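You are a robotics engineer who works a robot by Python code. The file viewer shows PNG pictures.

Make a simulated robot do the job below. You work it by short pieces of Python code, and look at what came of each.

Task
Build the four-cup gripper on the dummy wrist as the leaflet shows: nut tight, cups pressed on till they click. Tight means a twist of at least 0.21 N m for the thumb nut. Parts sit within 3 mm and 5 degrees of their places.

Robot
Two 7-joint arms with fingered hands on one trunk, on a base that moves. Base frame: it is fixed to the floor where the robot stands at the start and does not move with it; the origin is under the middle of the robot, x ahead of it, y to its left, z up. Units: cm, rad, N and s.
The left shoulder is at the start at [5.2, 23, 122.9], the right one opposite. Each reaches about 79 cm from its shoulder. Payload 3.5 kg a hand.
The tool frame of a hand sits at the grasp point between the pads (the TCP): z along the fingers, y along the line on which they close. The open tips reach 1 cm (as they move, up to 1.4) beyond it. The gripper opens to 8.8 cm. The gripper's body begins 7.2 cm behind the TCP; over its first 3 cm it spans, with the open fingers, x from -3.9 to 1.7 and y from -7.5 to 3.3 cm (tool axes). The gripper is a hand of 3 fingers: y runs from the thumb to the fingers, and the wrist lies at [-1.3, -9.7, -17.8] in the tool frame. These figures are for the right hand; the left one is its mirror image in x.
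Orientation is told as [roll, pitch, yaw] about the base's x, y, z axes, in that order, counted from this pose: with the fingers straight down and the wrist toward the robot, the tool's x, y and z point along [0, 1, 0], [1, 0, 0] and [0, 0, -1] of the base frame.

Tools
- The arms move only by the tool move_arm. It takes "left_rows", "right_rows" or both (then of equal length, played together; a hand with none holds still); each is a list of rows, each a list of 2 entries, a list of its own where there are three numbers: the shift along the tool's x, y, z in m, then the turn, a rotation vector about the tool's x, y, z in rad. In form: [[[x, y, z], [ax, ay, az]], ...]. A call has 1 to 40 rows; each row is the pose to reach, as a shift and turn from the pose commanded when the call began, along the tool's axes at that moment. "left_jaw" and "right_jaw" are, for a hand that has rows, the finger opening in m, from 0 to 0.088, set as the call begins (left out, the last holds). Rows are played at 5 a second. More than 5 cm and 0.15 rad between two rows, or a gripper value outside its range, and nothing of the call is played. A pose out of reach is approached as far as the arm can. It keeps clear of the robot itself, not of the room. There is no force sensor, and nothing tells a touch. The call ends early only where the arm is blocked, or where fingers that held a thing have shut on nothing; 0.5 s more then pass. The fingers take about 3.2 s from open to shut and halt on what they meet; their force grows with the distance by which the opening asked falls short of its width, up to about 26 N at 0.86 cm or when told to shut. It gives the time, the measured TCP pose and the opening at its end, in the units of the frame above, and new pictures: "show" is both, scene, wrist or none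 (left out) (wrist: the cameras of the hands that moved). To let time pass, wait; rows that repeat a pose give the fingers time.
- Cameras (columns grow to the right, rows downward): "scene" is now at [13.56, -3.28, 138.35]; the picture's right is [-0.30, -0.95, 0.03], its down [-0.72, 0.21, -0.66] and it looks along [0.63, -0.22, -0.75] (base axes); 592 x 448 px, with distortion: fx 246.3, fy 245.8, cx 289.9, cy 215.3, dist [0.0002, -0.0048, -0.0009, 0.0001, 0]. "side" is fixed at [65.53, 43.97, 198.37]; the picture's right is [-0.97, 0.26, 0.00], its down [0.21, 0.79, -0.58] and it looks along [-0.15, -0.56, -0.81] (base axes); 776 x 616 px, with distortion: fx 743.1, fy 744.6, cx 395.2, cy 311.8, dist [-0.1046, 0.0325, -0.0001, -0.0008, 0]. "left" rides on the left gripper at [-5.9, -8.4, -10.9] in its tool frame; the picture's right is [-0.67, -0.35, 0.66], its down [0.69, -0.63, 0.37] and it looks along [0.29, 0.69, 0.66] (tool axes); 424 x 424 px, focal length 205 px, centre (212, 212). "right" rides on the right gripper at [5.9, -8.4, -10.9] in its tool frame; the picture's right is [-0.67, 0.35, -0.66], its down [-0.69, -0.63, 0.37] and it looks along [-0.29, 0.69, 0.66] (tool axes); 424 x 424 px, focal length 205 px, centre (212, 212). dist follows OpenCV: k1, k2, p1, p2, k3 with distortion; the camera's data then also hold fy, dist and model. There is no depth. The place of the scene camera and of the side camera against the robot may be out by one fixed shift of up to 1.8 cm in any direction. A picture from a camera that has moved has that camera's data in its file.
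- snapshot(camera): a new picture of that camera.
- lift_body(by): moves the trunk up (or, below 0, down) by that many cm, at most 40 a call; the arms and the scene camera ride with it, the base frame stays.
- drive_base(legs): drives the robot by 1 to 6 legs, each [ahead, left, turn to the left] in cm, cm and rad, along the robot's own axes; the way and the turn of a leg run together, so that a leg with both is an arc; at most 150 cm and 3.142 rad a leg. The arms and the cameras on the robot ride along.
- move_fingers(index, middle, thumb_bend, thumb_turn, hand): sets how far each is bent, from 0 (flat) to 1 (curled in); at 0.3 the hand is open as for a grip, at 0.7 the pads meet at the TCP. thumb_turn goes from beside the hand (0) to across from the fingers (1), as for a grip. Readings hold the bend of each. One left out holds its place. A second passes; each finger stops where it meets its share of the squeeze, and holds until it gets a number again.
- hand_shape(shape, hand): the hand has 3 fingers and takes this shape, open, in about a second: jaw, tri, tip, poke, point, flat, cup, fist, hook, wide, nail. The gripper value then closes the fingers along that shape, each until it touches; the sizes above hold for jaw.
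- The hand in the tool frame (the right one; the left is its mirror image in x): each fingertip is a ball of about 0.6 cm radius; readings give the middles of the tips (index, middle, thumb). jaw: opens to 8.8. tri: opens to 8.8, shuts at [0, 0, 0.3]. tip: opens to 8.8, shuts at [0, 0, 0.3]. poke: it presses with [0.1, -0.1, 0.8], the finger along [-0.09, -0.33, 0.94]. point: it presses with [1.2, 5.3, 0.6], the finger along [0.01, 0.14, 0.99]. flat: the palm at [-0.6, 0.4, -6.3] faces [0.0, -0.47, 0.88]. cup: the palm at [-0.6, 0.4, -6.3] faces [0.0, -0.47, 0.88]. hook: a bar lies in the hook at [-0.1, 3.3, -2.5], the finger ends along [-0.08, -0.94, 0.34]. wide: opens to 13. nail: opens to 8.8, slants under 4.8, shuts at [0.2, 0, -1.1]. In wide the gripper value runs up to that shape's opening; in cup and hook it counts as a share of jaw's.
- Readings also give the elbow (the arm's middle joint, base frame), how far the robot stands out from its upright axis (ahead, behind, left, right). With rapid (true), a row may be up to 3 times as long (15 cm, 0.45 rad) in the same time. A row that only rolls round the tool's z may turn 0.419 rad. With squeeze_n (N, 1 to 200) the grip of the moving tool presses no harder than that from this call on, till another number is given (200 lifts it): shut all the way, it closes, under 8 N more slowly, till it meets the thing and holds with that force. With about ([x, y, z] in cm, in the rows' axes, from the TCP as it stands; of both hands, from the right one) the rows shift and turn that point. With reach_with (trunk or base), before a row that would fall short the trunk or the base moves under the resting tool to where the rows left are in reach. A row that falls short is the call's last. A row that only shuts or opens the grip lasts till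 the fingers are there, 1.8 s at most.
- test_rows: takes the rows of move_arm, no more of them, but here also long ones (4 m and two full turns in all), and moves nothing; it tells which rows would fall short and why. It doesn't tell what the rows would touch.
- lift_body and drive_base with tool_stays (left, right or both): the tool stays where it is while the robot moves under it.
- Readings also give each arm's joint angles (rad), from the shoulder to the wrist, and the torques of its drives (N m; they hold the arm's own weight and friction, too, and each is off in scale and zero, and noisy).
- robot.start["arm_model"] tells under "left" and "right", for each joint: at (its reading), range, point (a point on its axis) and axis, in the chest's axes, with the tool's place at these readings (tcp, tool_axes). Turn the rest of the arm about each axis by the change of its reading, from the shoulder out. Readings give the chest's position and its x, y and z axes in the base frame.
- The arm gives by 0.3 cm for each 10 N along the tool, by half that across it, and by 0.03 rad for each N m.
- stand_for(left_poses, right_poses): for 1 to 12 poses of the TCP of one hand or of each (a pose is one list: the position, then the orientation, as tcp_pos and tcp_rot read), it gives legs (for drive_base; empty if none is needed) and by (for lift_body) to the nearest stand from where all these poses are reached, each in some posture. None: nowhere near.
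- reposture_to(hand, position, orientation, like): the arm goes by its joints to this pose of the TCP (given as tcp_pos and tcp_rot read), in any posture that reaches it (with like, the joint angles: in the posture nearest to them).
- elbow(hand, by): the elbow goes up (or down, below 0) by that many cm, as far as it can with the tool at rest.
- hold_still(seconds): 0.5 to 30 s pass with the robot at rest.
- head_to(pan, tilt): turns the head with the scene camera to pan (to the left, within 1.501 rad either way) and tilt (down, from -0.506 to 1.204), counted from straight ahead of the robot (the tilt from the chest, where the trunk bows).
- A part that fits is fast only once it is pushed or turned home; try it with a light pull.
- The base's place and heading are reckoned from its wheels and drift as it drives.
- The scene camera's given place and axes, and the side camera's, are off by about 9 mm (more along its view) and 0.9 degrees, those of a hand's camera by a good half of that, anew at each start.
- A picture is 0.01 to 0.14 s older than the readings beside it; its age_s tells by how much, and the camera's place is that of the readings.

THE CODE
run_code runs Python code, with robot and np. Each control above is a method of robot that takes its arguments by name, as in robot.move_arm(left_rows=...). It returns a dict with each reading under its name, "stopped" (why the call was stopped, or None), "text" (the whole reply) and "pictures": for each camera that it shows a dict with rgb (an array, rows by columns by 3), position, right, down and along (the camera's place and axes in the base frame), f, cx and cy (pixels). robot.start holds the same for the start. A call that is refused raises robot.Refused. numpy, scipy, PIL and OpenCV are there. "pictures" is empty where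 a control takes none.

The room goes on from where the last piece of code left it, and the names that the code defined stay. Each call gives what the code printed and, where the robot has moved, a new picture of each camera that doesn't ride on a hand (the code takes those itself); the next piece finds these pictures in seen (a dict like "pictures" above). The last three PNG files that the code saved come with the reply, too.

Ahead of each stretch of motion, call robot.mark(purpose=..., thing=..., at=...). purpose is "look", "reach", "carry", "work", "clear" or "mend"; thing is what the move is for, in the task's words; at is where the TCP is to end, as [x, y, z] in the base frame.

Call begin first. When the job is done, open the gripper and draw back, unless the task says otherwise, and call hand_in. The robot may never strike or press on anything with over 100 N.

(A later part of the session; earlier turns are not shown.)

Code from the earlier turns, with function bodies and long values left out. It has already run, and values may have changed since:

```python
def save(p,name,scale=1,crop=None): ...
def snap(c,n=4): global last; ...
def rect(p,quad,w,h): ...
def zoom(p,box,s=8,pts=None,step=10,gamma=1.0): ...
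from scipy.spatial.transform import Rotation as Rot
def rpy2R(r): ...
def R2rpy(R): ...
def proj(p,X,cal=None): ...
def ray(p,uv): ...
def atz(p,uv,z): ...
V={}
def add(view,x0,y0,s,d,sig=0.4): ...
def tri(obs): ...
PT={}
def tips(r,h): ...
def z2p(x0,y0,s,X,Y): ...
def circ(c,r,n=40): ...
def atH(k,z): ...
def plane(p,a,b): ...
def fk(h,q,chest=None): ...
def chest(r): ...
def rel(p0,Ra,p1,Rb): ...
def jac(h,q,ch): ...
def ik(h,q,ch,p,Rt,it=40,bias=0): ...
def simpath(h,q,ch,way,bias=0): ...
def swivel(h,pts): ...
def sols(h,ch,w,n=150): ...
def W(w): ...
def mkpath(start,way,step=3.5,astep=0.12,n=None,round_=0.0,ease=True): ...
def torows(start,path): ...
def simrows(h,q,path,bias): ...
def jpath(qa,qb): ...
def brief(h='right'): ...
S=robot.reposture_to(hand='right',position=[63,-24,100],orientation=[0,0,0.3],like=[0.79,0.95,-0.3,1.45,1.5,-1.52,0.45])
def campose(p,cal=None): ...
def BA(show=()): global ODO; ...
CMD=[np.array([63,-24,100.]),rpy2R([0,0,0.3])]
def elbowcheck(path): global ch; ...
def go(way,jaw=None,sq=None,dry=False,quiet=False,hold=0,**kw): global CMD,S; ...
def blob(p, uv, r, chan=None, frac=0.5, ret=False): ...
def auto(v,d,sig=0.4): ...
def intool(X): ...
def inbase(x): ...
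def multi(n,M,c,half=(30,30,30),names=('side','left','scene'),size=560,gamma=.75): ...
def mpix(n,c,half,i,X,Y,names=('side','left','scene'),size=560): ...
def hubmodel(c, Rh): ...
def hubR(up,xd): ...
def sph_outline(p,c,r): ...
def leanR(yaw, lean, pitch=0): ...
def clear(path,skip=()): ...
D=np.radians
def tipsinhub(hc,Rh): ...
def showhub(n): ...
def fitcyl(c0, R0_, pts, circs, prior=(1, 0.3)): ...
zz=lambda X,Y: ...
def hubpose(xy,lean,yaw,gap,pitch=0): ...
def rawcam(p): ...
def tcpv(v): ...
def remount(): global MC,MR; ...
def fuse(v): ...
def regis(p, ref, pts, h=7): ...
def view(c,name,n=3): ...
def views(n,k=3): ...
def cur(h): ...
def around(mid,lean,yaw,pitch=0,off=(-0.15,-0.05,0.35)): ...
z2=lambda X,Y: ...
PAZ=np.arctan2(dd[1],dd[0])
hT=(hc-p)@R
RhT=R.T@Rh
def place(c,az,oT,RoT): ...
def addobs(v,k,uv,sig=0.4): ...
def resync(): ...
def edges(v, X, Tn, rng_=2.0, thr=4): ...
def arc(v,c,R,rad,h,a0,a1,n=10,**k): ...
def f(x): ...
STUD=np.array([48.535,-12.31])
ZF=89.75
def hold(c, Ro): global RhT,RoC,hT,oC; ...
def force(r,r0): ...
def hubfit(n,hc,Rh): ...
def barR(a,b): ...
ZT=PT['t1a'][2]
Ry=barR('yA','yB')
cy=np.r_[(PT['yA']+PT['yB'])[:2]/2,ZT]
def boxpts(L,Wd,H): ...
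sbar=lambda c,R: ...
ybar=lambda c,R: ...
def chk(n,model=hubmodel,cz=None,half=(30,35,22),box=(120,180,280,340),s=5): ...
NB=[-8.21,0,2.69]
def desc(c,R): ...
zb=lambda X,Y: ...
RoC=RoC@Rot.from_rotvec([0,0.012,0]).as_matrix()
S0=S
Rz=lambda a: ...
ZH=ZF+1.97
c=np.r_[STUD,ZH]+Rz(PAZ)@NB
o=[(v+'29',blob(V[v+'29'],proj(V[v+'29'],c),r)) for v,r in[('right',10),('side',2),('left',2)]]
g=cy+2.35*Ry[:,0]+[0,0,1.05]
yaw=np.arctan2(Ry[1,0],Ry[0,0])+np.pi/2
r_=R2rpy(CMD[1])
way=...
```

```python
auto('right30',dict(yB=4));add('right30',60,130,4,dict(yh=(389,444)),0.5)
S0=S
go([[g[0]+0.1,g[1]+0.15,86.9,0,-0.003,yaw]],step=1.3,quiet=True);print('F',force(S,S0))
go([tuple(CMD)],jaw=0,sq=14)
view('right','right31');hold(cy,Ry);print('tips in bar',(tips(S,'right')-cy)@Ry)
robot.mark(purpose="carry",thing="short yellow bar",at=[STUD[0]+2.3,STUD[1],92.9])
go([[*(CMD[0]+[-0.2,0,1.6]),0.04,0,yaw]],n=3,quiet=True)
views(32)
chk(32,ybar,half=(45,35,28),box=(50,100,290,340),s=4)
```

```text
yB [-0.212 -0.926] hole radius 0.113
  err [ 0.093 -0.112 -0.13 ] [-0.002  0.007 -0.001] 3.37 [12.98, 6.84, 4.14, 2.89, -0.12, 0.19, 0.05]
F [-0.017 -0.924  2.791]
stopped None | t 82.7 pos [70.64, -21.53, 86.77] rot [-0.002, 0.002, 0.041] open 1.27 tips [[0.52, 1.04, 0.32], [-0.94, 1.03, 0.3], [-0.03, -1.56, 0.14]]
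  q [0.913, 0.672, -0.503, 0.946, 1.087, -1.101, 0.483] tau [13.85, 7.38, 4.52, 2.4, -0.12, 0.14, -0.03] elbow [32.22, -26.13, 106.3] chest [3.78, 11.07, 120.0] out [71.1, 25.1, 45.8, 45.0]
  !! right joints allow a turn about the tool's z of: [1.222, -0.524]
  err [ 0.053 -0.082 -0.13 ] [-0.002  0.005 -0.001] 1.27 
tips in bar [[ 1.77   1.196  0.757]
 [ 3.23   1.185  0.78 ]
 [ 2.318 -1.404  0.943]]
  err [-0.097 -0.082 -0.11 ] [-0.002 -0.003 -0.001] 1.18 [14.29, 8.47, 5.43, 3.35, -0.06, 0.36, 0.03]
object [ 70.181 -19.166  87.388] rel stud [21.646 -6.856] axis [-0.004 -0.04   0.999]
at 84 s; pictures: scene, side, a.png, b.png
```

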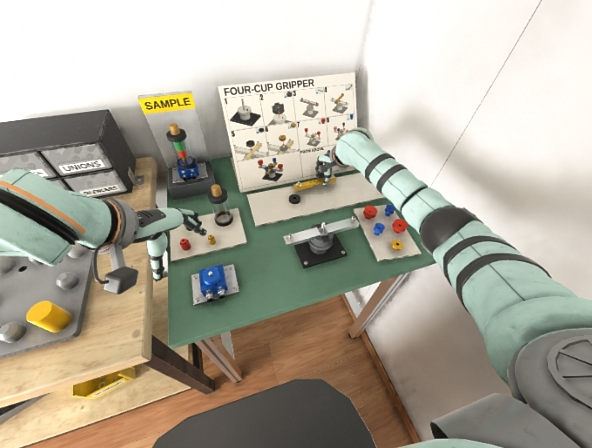

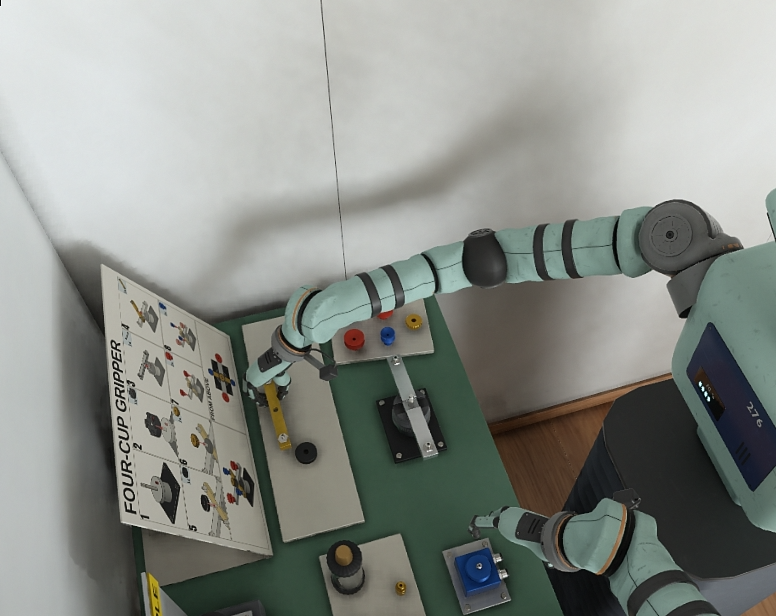

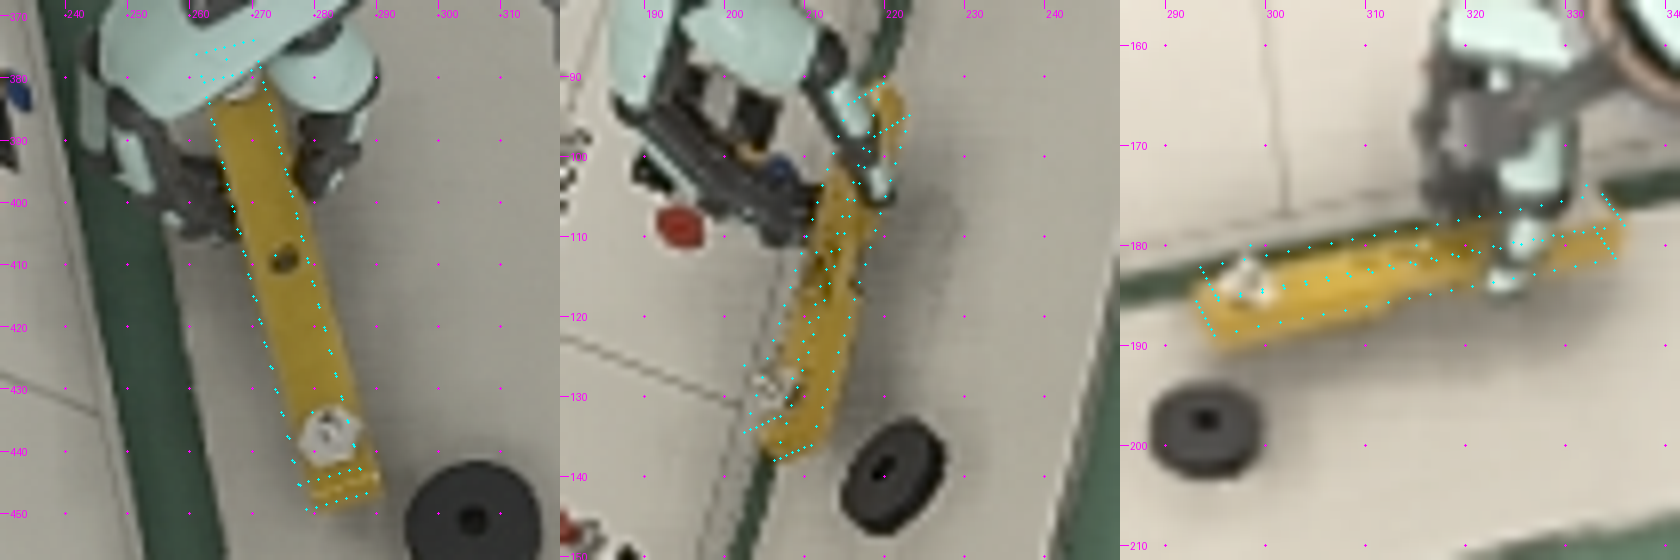

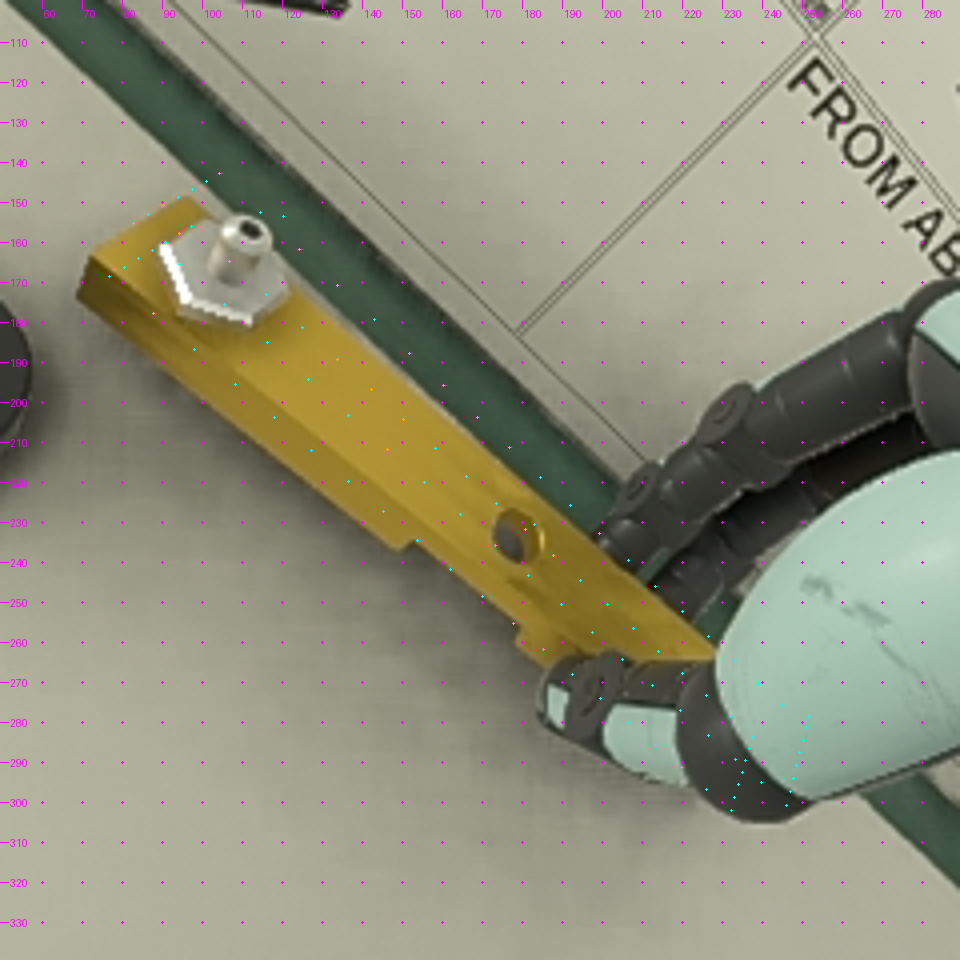

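```python
YNB=[-5.66,0,2.62];YNA=[5.66,0,2.62];YH=[0,0,1.36]
YC=np.array([(atz(V['right30'],z2p(60,130,4,*q),ZT+1.36)-cy)@Ry for q in[(120,151),(34,206)]]);print(YC)
p,R=cur('right');c=p+R@hT;a=(32,c,(45,35,28))
pts=[('right32',blob(V['right32'],zb(251,229),5),YNB),('right32',zb(519,536),YH),('right32',zb(188,195),YC[0]),('right32',zb(90,255),YC[1]),('side32',mpix(*a,0,284,259),YH),('side32',mpix(*a,0,326,418),YNB),('left32',mpix(*a,1,820,264),YH)]
c2,R2=fitcyl(c,R@RhT,pts,[],prior=(0.3,0.06));desc(c2,R2);hold(c2,R2)
YAZ=D(2.3)
way=[place([68.5,-18.5,90.8],D(-80),oC,RoC),place([59,-15,97.5],D(-35),oC,RoC),place([52,-13,97.7],D(-5),oC,RoC),place([*STUD,96.2],YAZ,oC,RoC)]
pth=mkpath(tuple(CMD),way,step=2.2,round_=1);clear(pth);o=elbowcheck(pth);go(way,dry=True,step=2.2)
if o[:,0].min()>-38.3:
    go(way,step=2.2,round_=1)
    views(33);chk(33,ybar,half=(55,55,35),box=(50,100,290,340),s=4)
```

```text
[[-6.924  0.817  1.36 ]
 [-6.933 -0.98   1.36 ]]
res [ 0.2  1.   0.  -0.6  0.  -0.1 -0.2 -0.6  0.1  0.   0.   0.4  0.5 -1. ]
c [ 69.936 -19.139  87.257] rel [21.401 -6.829] axis [ 0.017 -0.001  1.   ] az -86.71
{'leaflet': (2.9, 10), 'sA': (2.8, 11)}
elbow y min -33.1 (worst -36.0) wrist y -25.5 elbow z 107.0 swivel end 59 err 0.000 q [ 0.77  0.91 -0.41  1.59  2.3  -1.89 -0.38]
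elbow y min -33.1 (worst -36.0) wrist y -25.5 elbow z 107.0 swivel end 59 err 0.000 q [ 0.77  0.91 -0.41  1.59  2.3  -1.89 -0.38]
19 every row is in reach
stopped None | t 87.8 pos [50.86, -11.81, 97.24] rot [0.034, -0.016, 1.593] open 1.19 tips [[0.6, 0.94, 0.33], [-0.94, 1.03, 0.3], [0.03, -1.53, 0.22]]
  q [0.77, 0.918, -0.417, 1.602, 2.286, -1.868, -0.384] tau [12.31, 8.02, 6.27, 1.78, 0.33, 0.23, 0.08] elbow [27.54, -33.36, 107.78] chest [3.77, 11.02, 120.0] out [54.7, 25.1, 45.8, 52.2]
  !! right joints allow a turn about the tool's z of: [2.443, -0.873]
  err [ 0.01   0.11  -0.213] [-0.001 -0.004 -0.002] 1.19 
object [ 48.452 -12.157  96.086] rel stud [-0.083  0.153] axis [-0.003  0.003  1.   ]
at 88 s; pictures: scene, side, a.png, b.png
```

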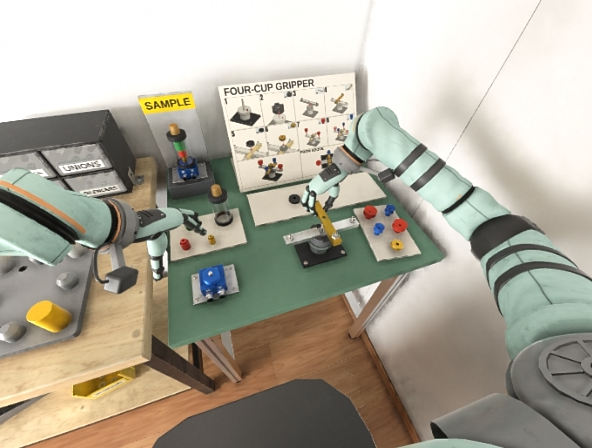

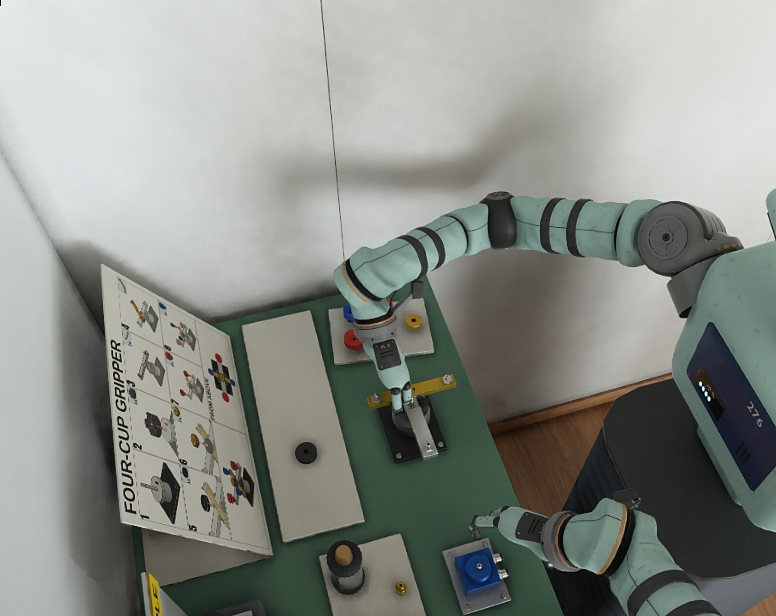

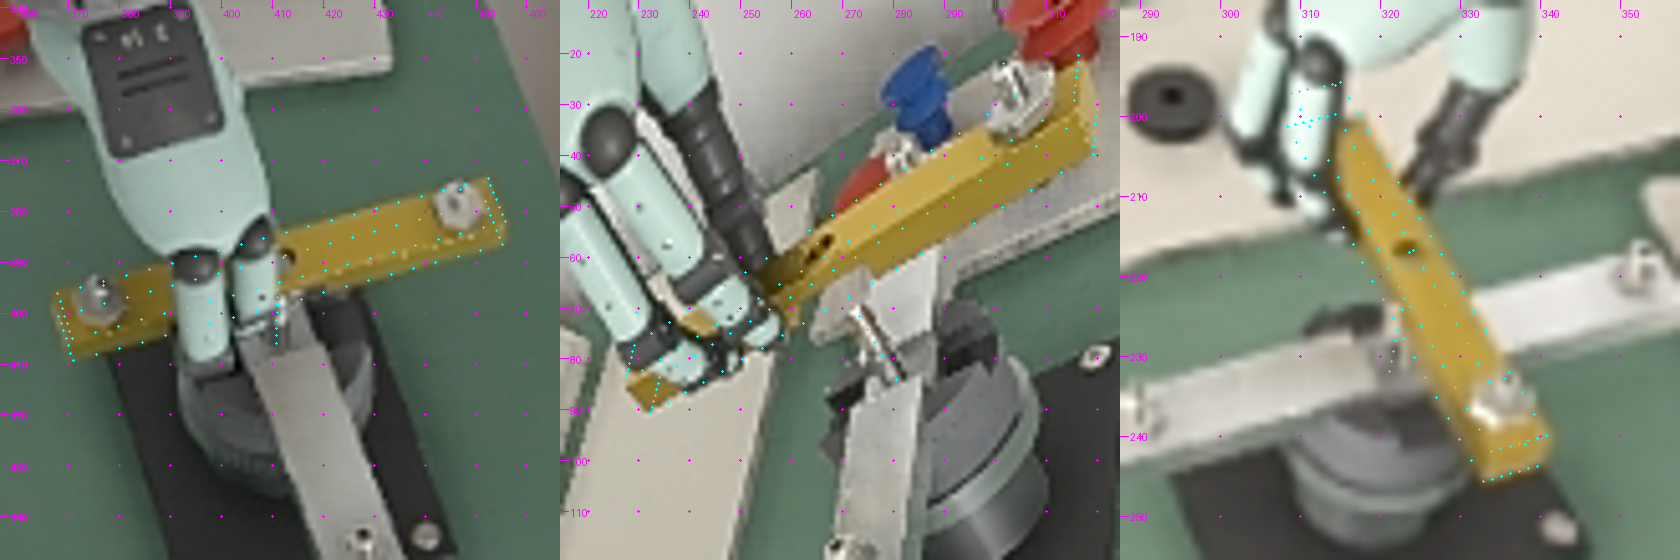

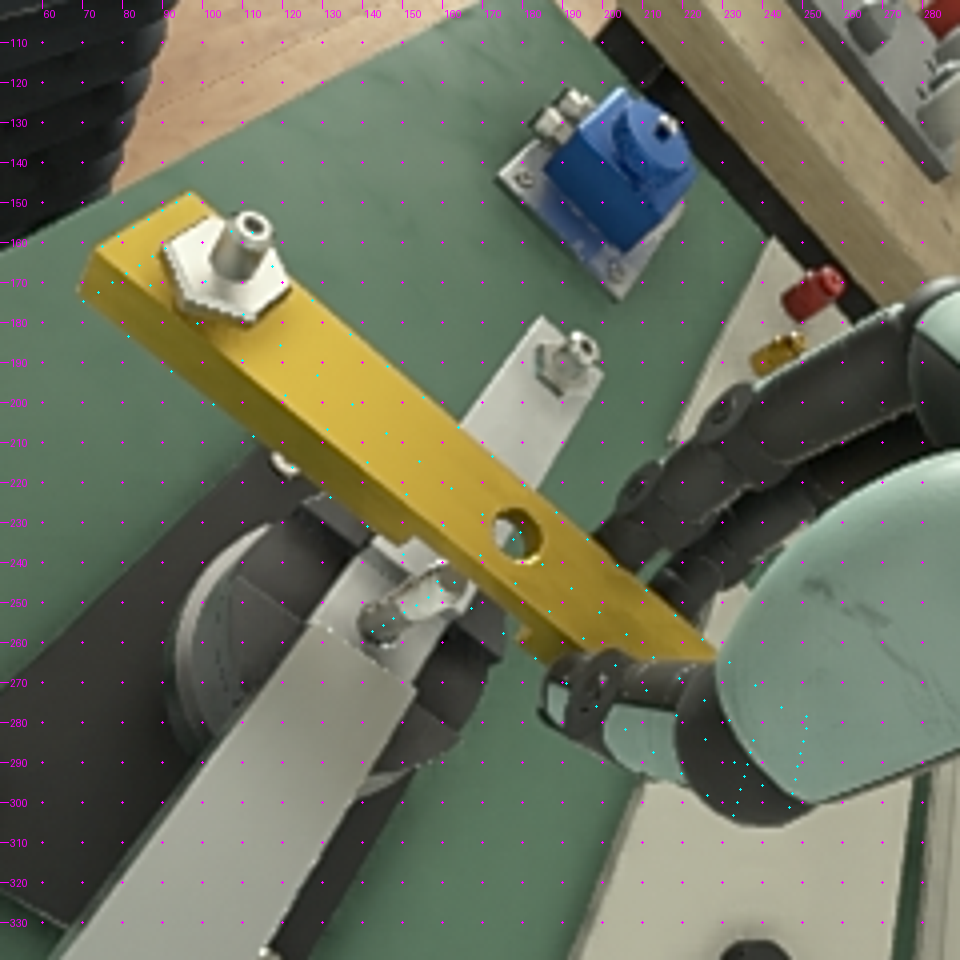

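```python
p,R=cur('right');c=p+R@hT;a=(33,c,(55,55,35))
pts=[('right33',zb(253,225),YNB),('right33',zb(519,535),YH),('right33',zb(191,192),YC[0]),('right33',zb(95,248),YC[1]),('side33',mpix(*a,0,99,280),YNA),('side33',mpix(*a,0,459,187),YNB),('left33',mpix(*a,1,820,247),YH),('left33',mpix(*a,1,1008,67),YNB),('scene33',mpix(*a,2,1408,249),YH),('side33',mpix(*a,0,52,293),[6.9,-.9,1.36]),('side33',mpix(*a,0,489,177),[-6.9,-.9,1.36])]
c2,R2=fitcyl(c,R@RhT,pts,[],prior=(0.3,0.06));desc(c2,R2);hold(c2,R2);print('tips in bar',(tips(S,'right')-c2)@R2)
if np.linalg.norm(c2[:2]-STUD)<0.35:
    S0=S
    go([place([*STUD,95.3],YAZ,oC,RoC),place([*STUD,94.2],YAZ,oC,RoC)],step=0.5,quiet=True);print('F',force(S,S0))
    views(34);chk(34,ybar,half=(55,55,35),box=(50,100,290,340),s=4)
```

```text
res [ 0.4  1.4 -0.1 -0.4  0.4 -0.3 -0.6 -0.2  0.8  0.6  0.6  0.8 -0.4 -0.6 -0.8 -0.4  0.3  0.5  0.9 -0.8 -0.1  0.2]
c [ 48.436 -12.164  96.098] rel [-0.099  0.146] axis [-0.     0.001  1.   ] az 1.44
tips in bar [[ 1.824  1.239  0.848]
 [ 3.365  1.325  0.827]
 [ 2.39  -1.234  0.897]]
  err [-0.015 -0.039  0.026] [-0.002 -0.002 -0.002] 1.19 [11.61, 7.84, 5.61, 1.8, 0.05, 0.08, -0.03]
F [-0.935 -0.221  2.524]
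object [ 48.456 -12.514  94.363] rel stud [-0.079 -0.204] axis [0.003 0.    1.   ]
at 89 s; pictures: scene, side, a.png, b.png
```

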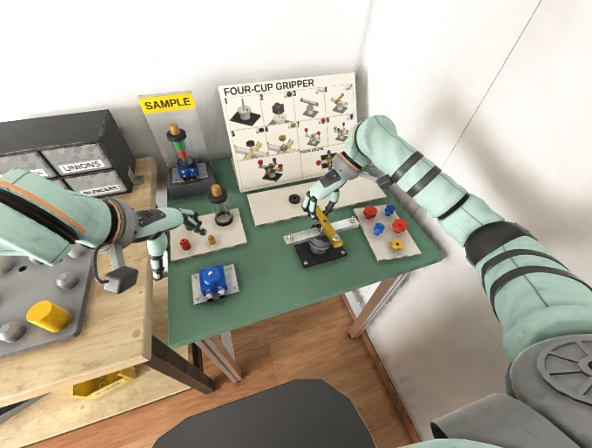

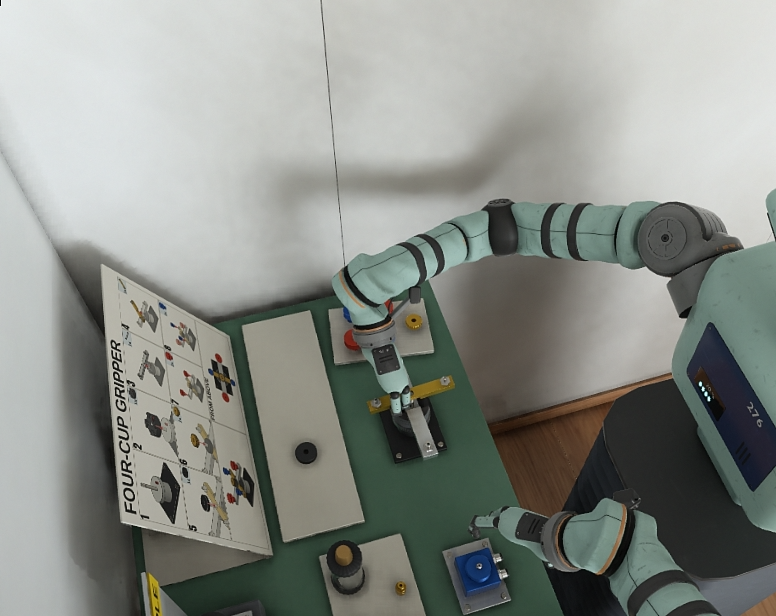

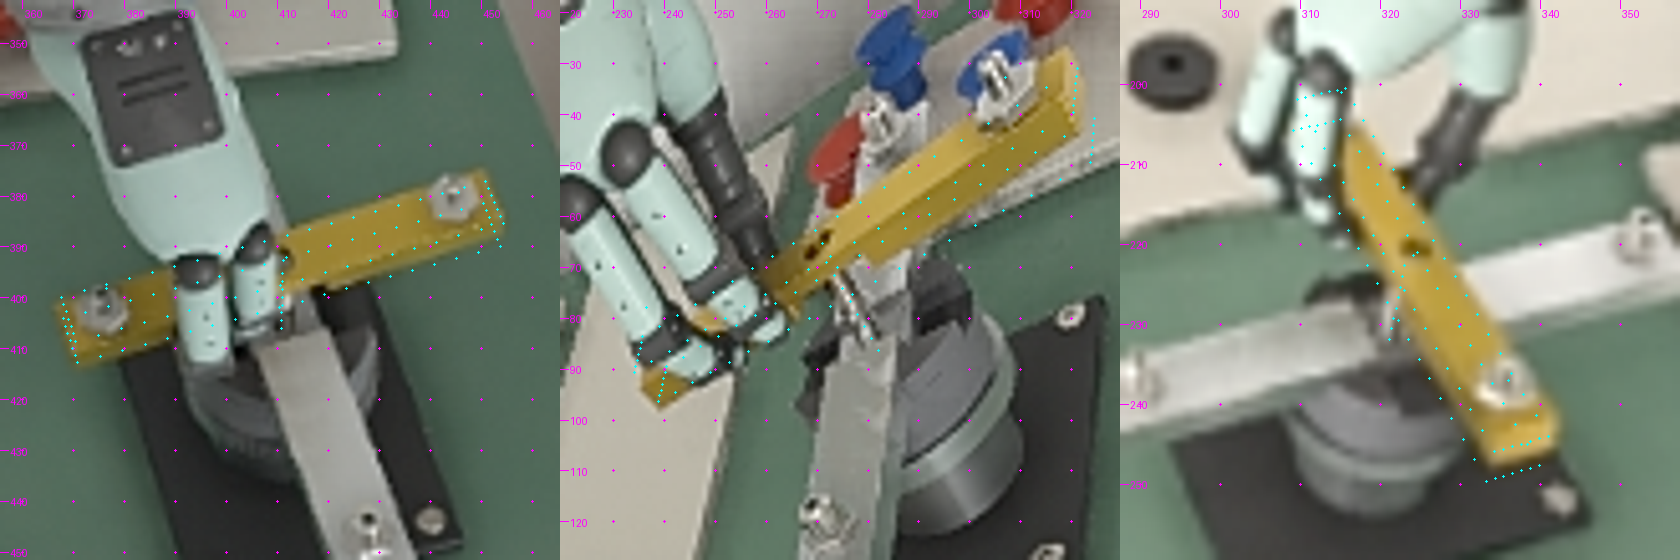

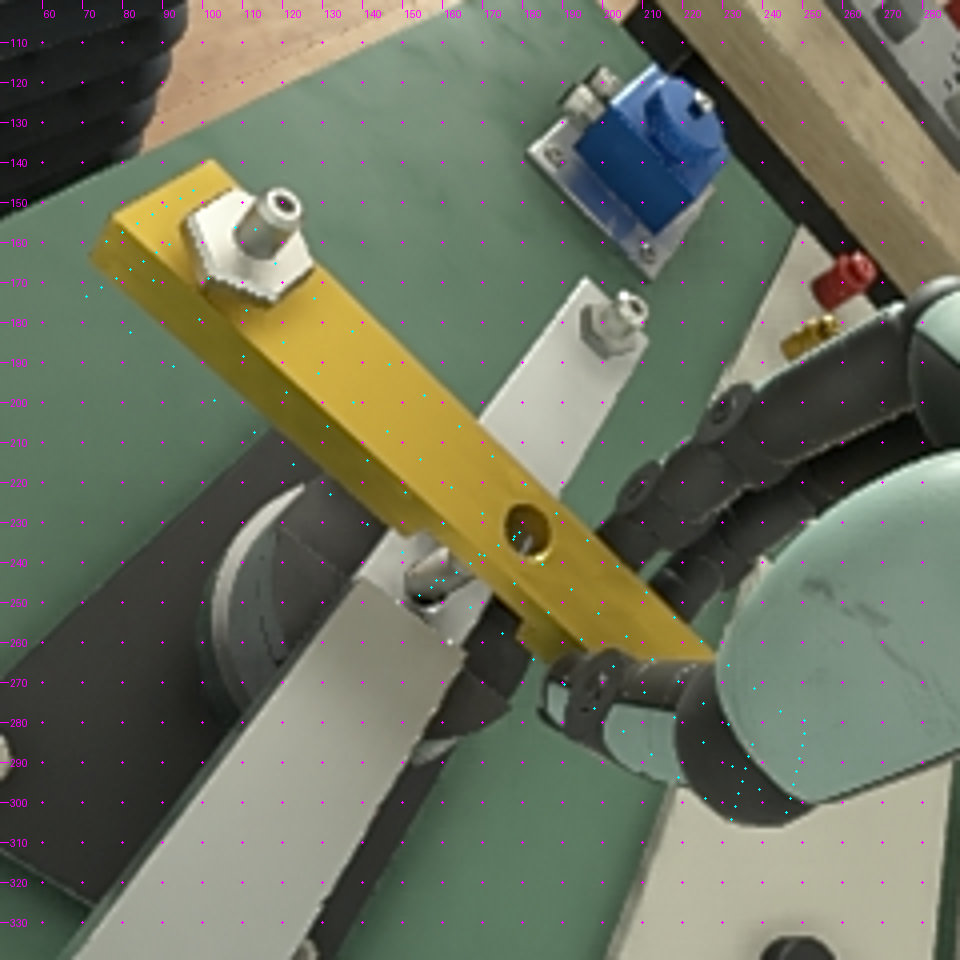

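```python
p,R=cur('right');c=p+R@hT;a=(34,c,(55,55,35))
pts=[('right34',zb(284,204),YNB),('right34',zb(528,533),YH),('right34',zb(212,158),YC[0]),('right34',zb(112,216),YC[1]),('side34',mpix(*a,0,102,289),YNA),('side34',mpix(*a,0,455,180),YNB),('left34',mpix(*a,1,818,243),YH),('left34',mpix(*a,1,990,55),YNB),('scene34',mpix(*a,2,1412,248),YH),('side34',mpix(*a,0,55,302),[6.9,-.9,1.36]),('side34',mpix(*a,0,486,169),[-6.9,-.9,1.36])]
c2,R2=fitcyl(c,R@RhT,pts,[],prior=(0.3,0.1));desc(c2,R2);print('hole bottom',c2+R2[:,2]*.7-np.r_[STUD,0])
robot.mark(purpose="carry",thing="short yellow bar",at=[STUD[0]+2.3,STUD[1],92.9])
d=np.r_[STUD-(c2+R2[:,2]*.7)[:2],0];d=np.clip(d,-.22,.22)
go([(CMD[0]+d+[0,0,.1],CMD[1]),(CMD[0]+d-[0,0,.25],CMD[1])],n=3,quiet=True);print('F',force(S,S0))
views(35);chk(35,ybar,half=(55,55,35),box=(50,100,290,340),s=4)
```

```text
res [-0.2  1.1  0.1 -0.6  0.5  0.1 -0.3 -0.5  0.   0.7 -0.   0.5  0.1 -1.  -0.3  0.3  0.3  0.2  1.  -0.6 -0.3 -0.4]
c [ 48.389 -12.517  94.613] rel [-0.146 -0.207] axis [ 0.086 -0.006  0.996] az 1.99
hole bottom [-0.085 -0.212 95.31 ]
  err [ 0.119 -0.07   0.026] [-0.001 -0.001 -0.003] 1.19 [12.14, 7.83, 6.26, 1.65, -0.12, 0.27, -0.08]
F [-3.144 -0.388  2.01 ]
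object [ 48.714 -12.278  94.147] rel stud [0.179 0.032] axis [ 0.004 -0.001  1.   ]
at 90 s; pictures: scene, side, a.png, b.png
```

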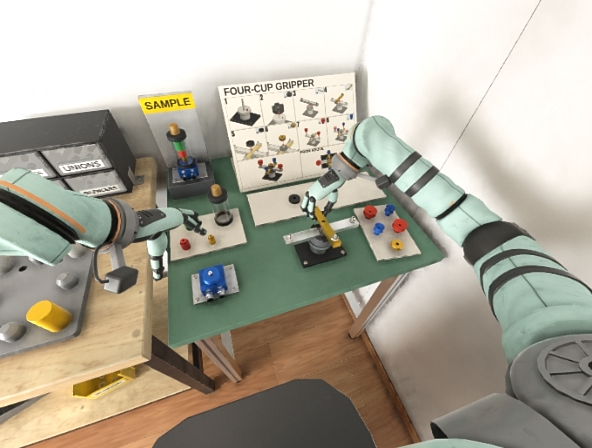

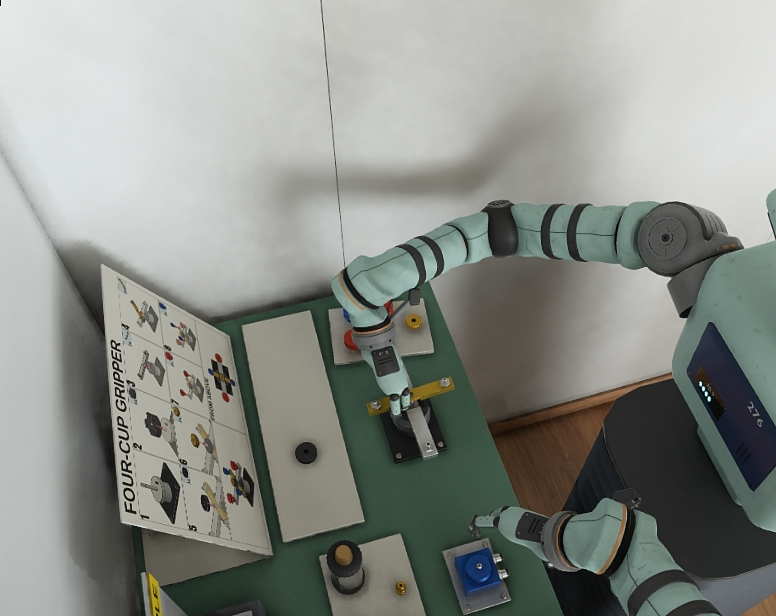

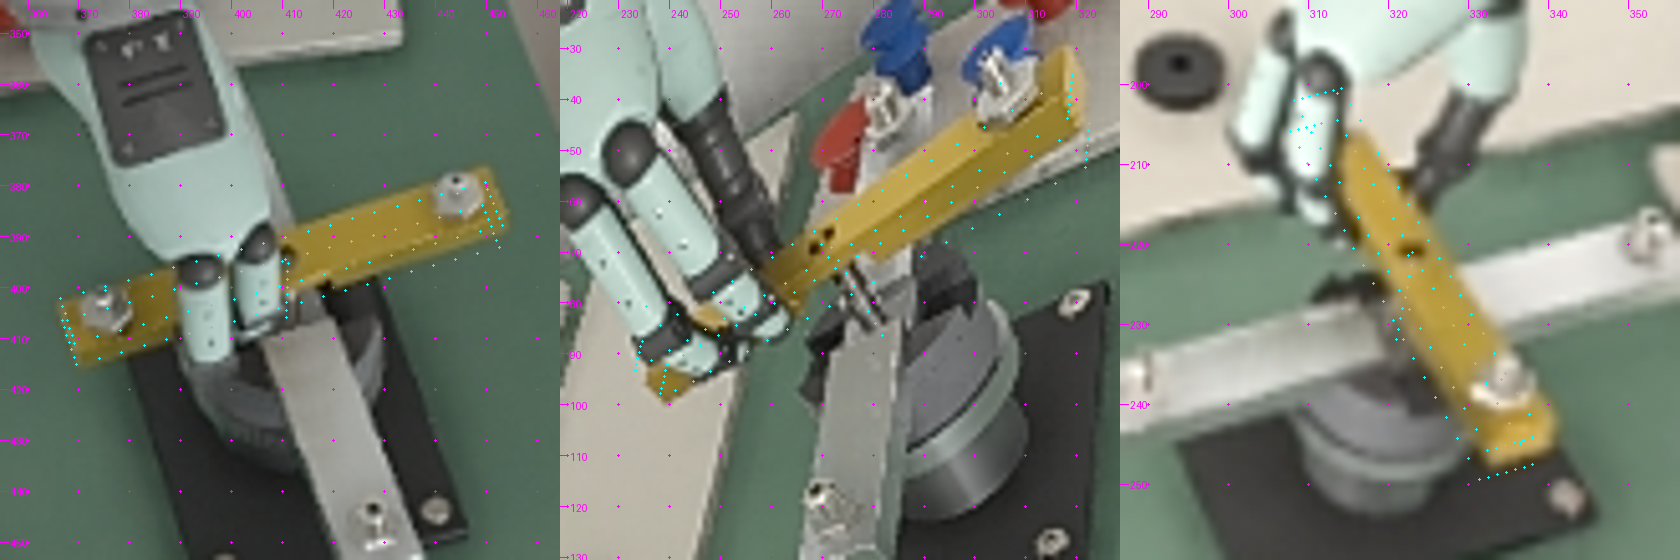

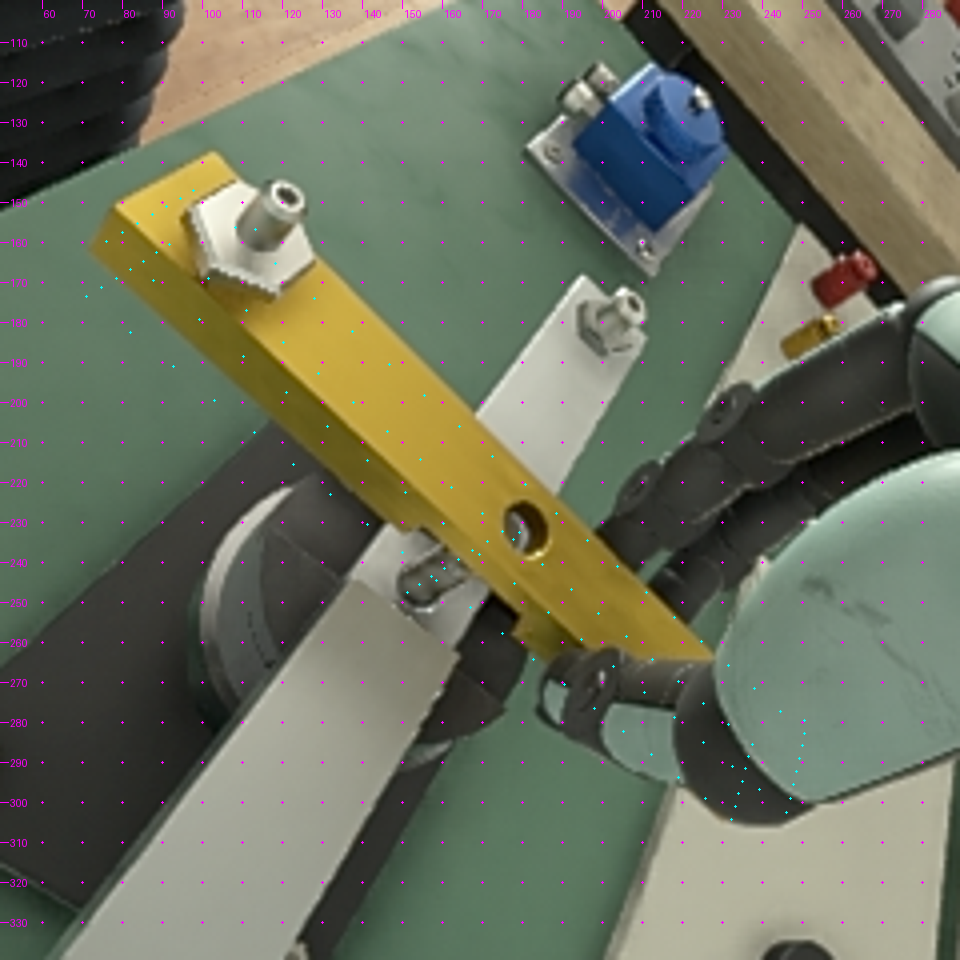

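```python
p,R=cur('right');c=p+R@hT;a=(35,c,(55,55,35))
pts=[('right35',zb(287,197),YNB),('right35',zb(526,530),YH),('right35',zb(215,150),YC[0]),('right35',zb(114,207),YC[1]),('side35',mpix(*a,0,104,293),YNA),('side35',mpix(*a,0,458,178),YNB),('left35',mpix(*a,1,821,241),YH),('left35',mpix(*a,1,990,53),YNB),('scene35',mpix(*a,2,1412,248),YH),('side35',mpix(*a,0,57,305),[6.9,-.9,1.36]),('side35',mpix(*a,0,490,165),[-6.9,-.9,1.36])]
c2,R2=fitcyl(c,R@RhT,pts,[],prior=(0.3,0.1));desc(c2,R2);print('hole bottom',c2+R2[:,2]*.7-np.r_[STUD,0]);hold(c2,R2)
e=np.array([0.05,-0.04,0])
go([place([*STUD,94.35]-e,YAZ,hT,RhT),place([*STUD,93.0]-e,YAZ,hT,RhT)],step=0.45,astep=0.04,quiet=True);print('F',force(S,S0))
views(36);chk(36,ybar,half=(55,55,35),box=(50,100,290,340),s=4)
```

```text
res [-0.4  1.   0.2 -0.5  0.1 -0.3 -0.8 -0.9 -0.3  0.4 -0.6  0.8 -0.6 -0.6 -1.4  1.  -0.2  0.4  0.9 -0.7 -0.9  0.2]
c [ 48.566 -12.277  94.422] rel [0.031 0.033] axis [ 0.105 -0.009  0.994] az 1.87
hole bottom [ 0.104  0.027 95.119]
  err [-0.015 -0.046  0.047] [ 0.006  0.004 -0.001] 1.19 [10.94, 8.35, 6.44, 2.41, 0.15, 0.35, 0.0]
F [-1.449 -0.548  0.922]
object [ 48.476 -12.333  93.072] rel stud [-0.059 -0.023] axis [ 0.004 -0.006  1.   ]
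at 92 s; pictures: scene, side, a.png, b.png
```

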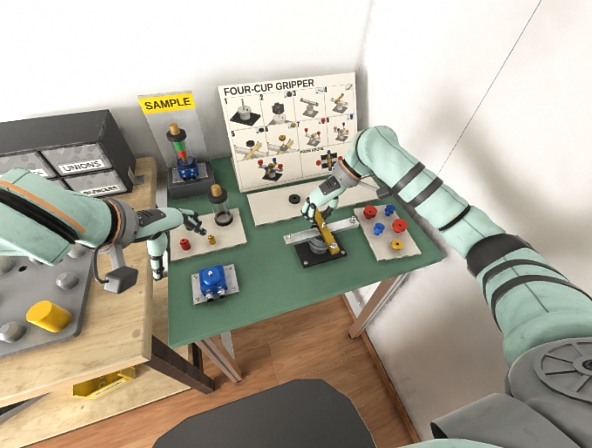

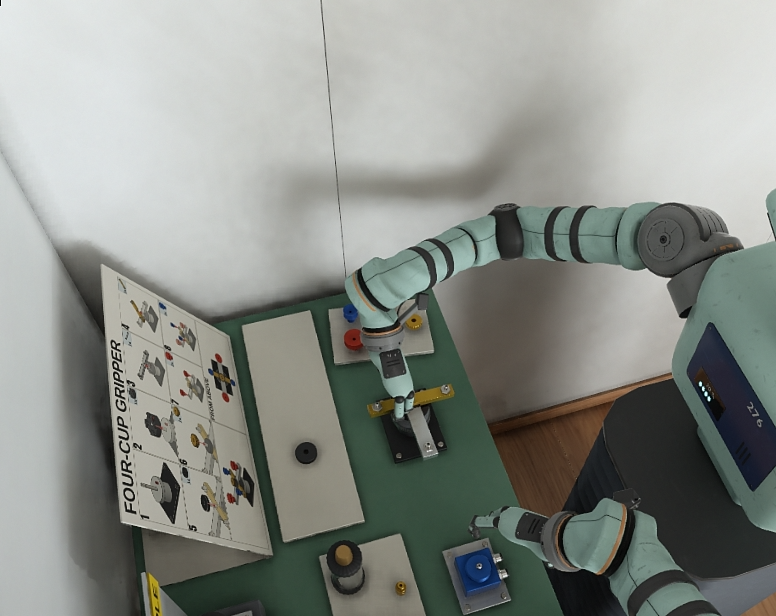

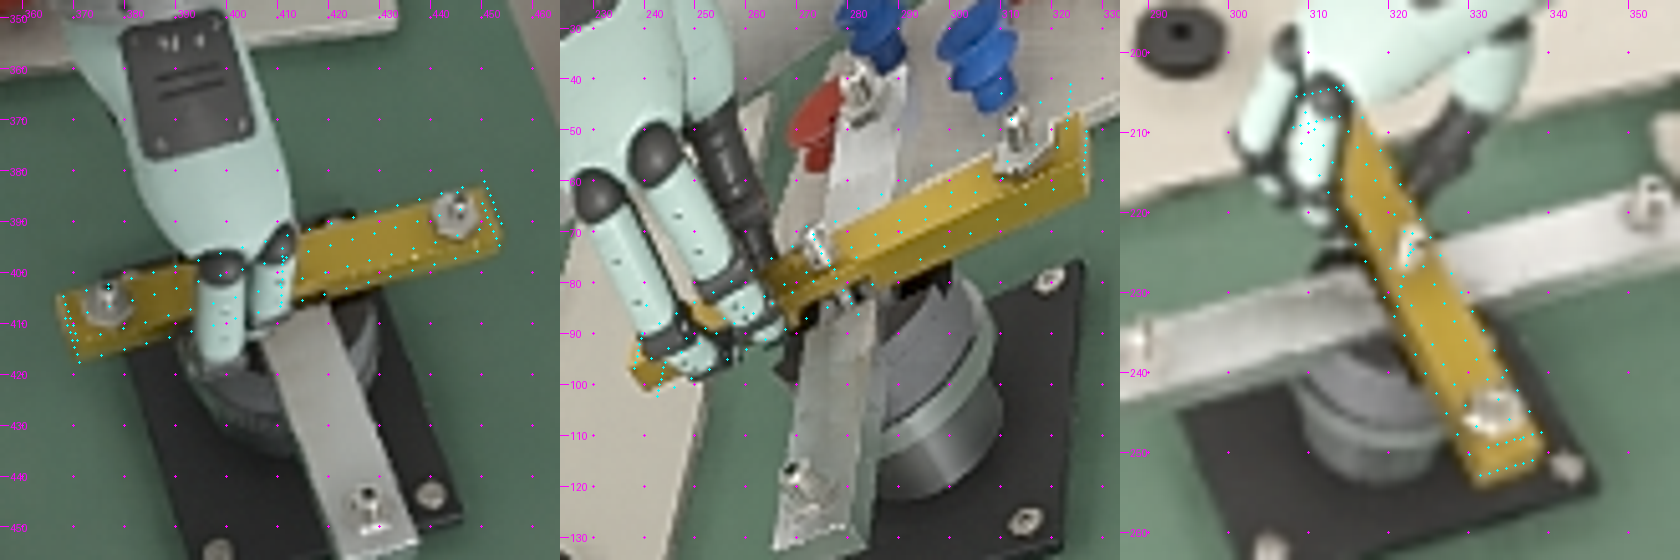

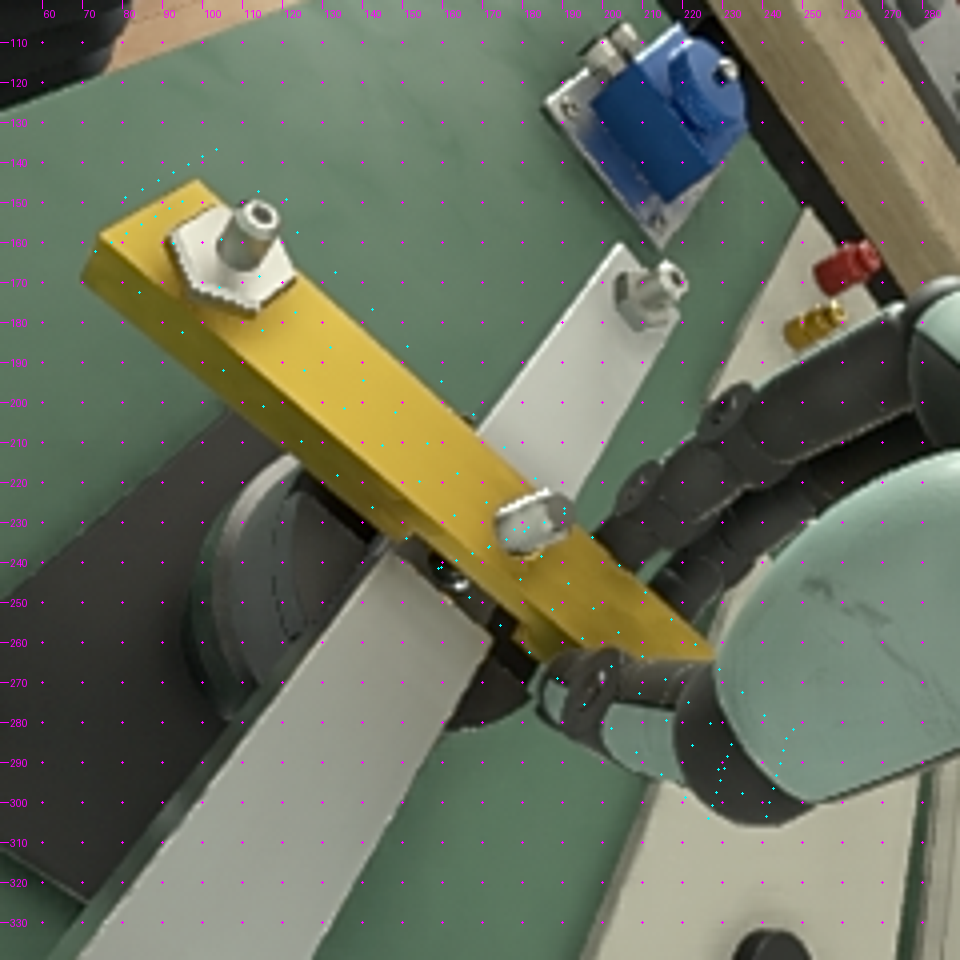

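```python
p,R=cur('right');c=p+R@hT;a=(36,c,(55,55,35))
pts=[('right36',zb(261,214),YNB),('right36',zb(198,178),YC[0]),('right36',zb(99,235),YC[1]),('side36',mpix(*a,0,108,288),YNA),('side36',mpix(*a,0,459,201),YNB),('left36',mpix(*a,1,1013,107),YNB),('side36',mpix(*a,0,54,297),[6.9,-.9,1.36]),('side36',mpix(*a,0,484,184),[-6.9,-.9,1.36])]
c2,R2=fitcyl(c,R@RhT,pts,[],prior=(0.15,0.06));desc(c2,R2);hold(c2,R2)
e=np.array([0.0,-0.04,0]);S0=S
go([place([*STUD,92.75]-e,YAZ,hT,RhT),place([*STUD,ZH+0.2]-e,YAZ,hT,RhT)],step=0.35,astep=0.04,quiet=True);F=force(S,S0);print('F',F)
views(37);chk(37,ybar,half=(55,55,35),box=(50,100,290,340),s=4)
```

```text
res [ 0.8  1.1 -0.1 -0.5 -0.5 -0.4  0.8 -0.  -0.2 -0.3 -0.5  0.3  1.8 -0.8 -0.8  0.6]
c [ 48.599 -12.285  93.012] rel [0.064 0.025] axis [-0.071  0.002  0.997] az 3.4
  err [ 0.169 -0.12   0.402] [ 0.003 -0.003  0.001] 1.13 [7.97, 6.85, 2.94, 1.02, -0.61, -0.42, 0.0]
F [ 1.061 -0.587  9.94 ]
object [ 48.574 -12.352  92.261] rel stud [ 0.039 -0.042] axis [-0.003 -0.004  1.   ]
at 93 s; pictures: scene, side, a.png, b.png
```

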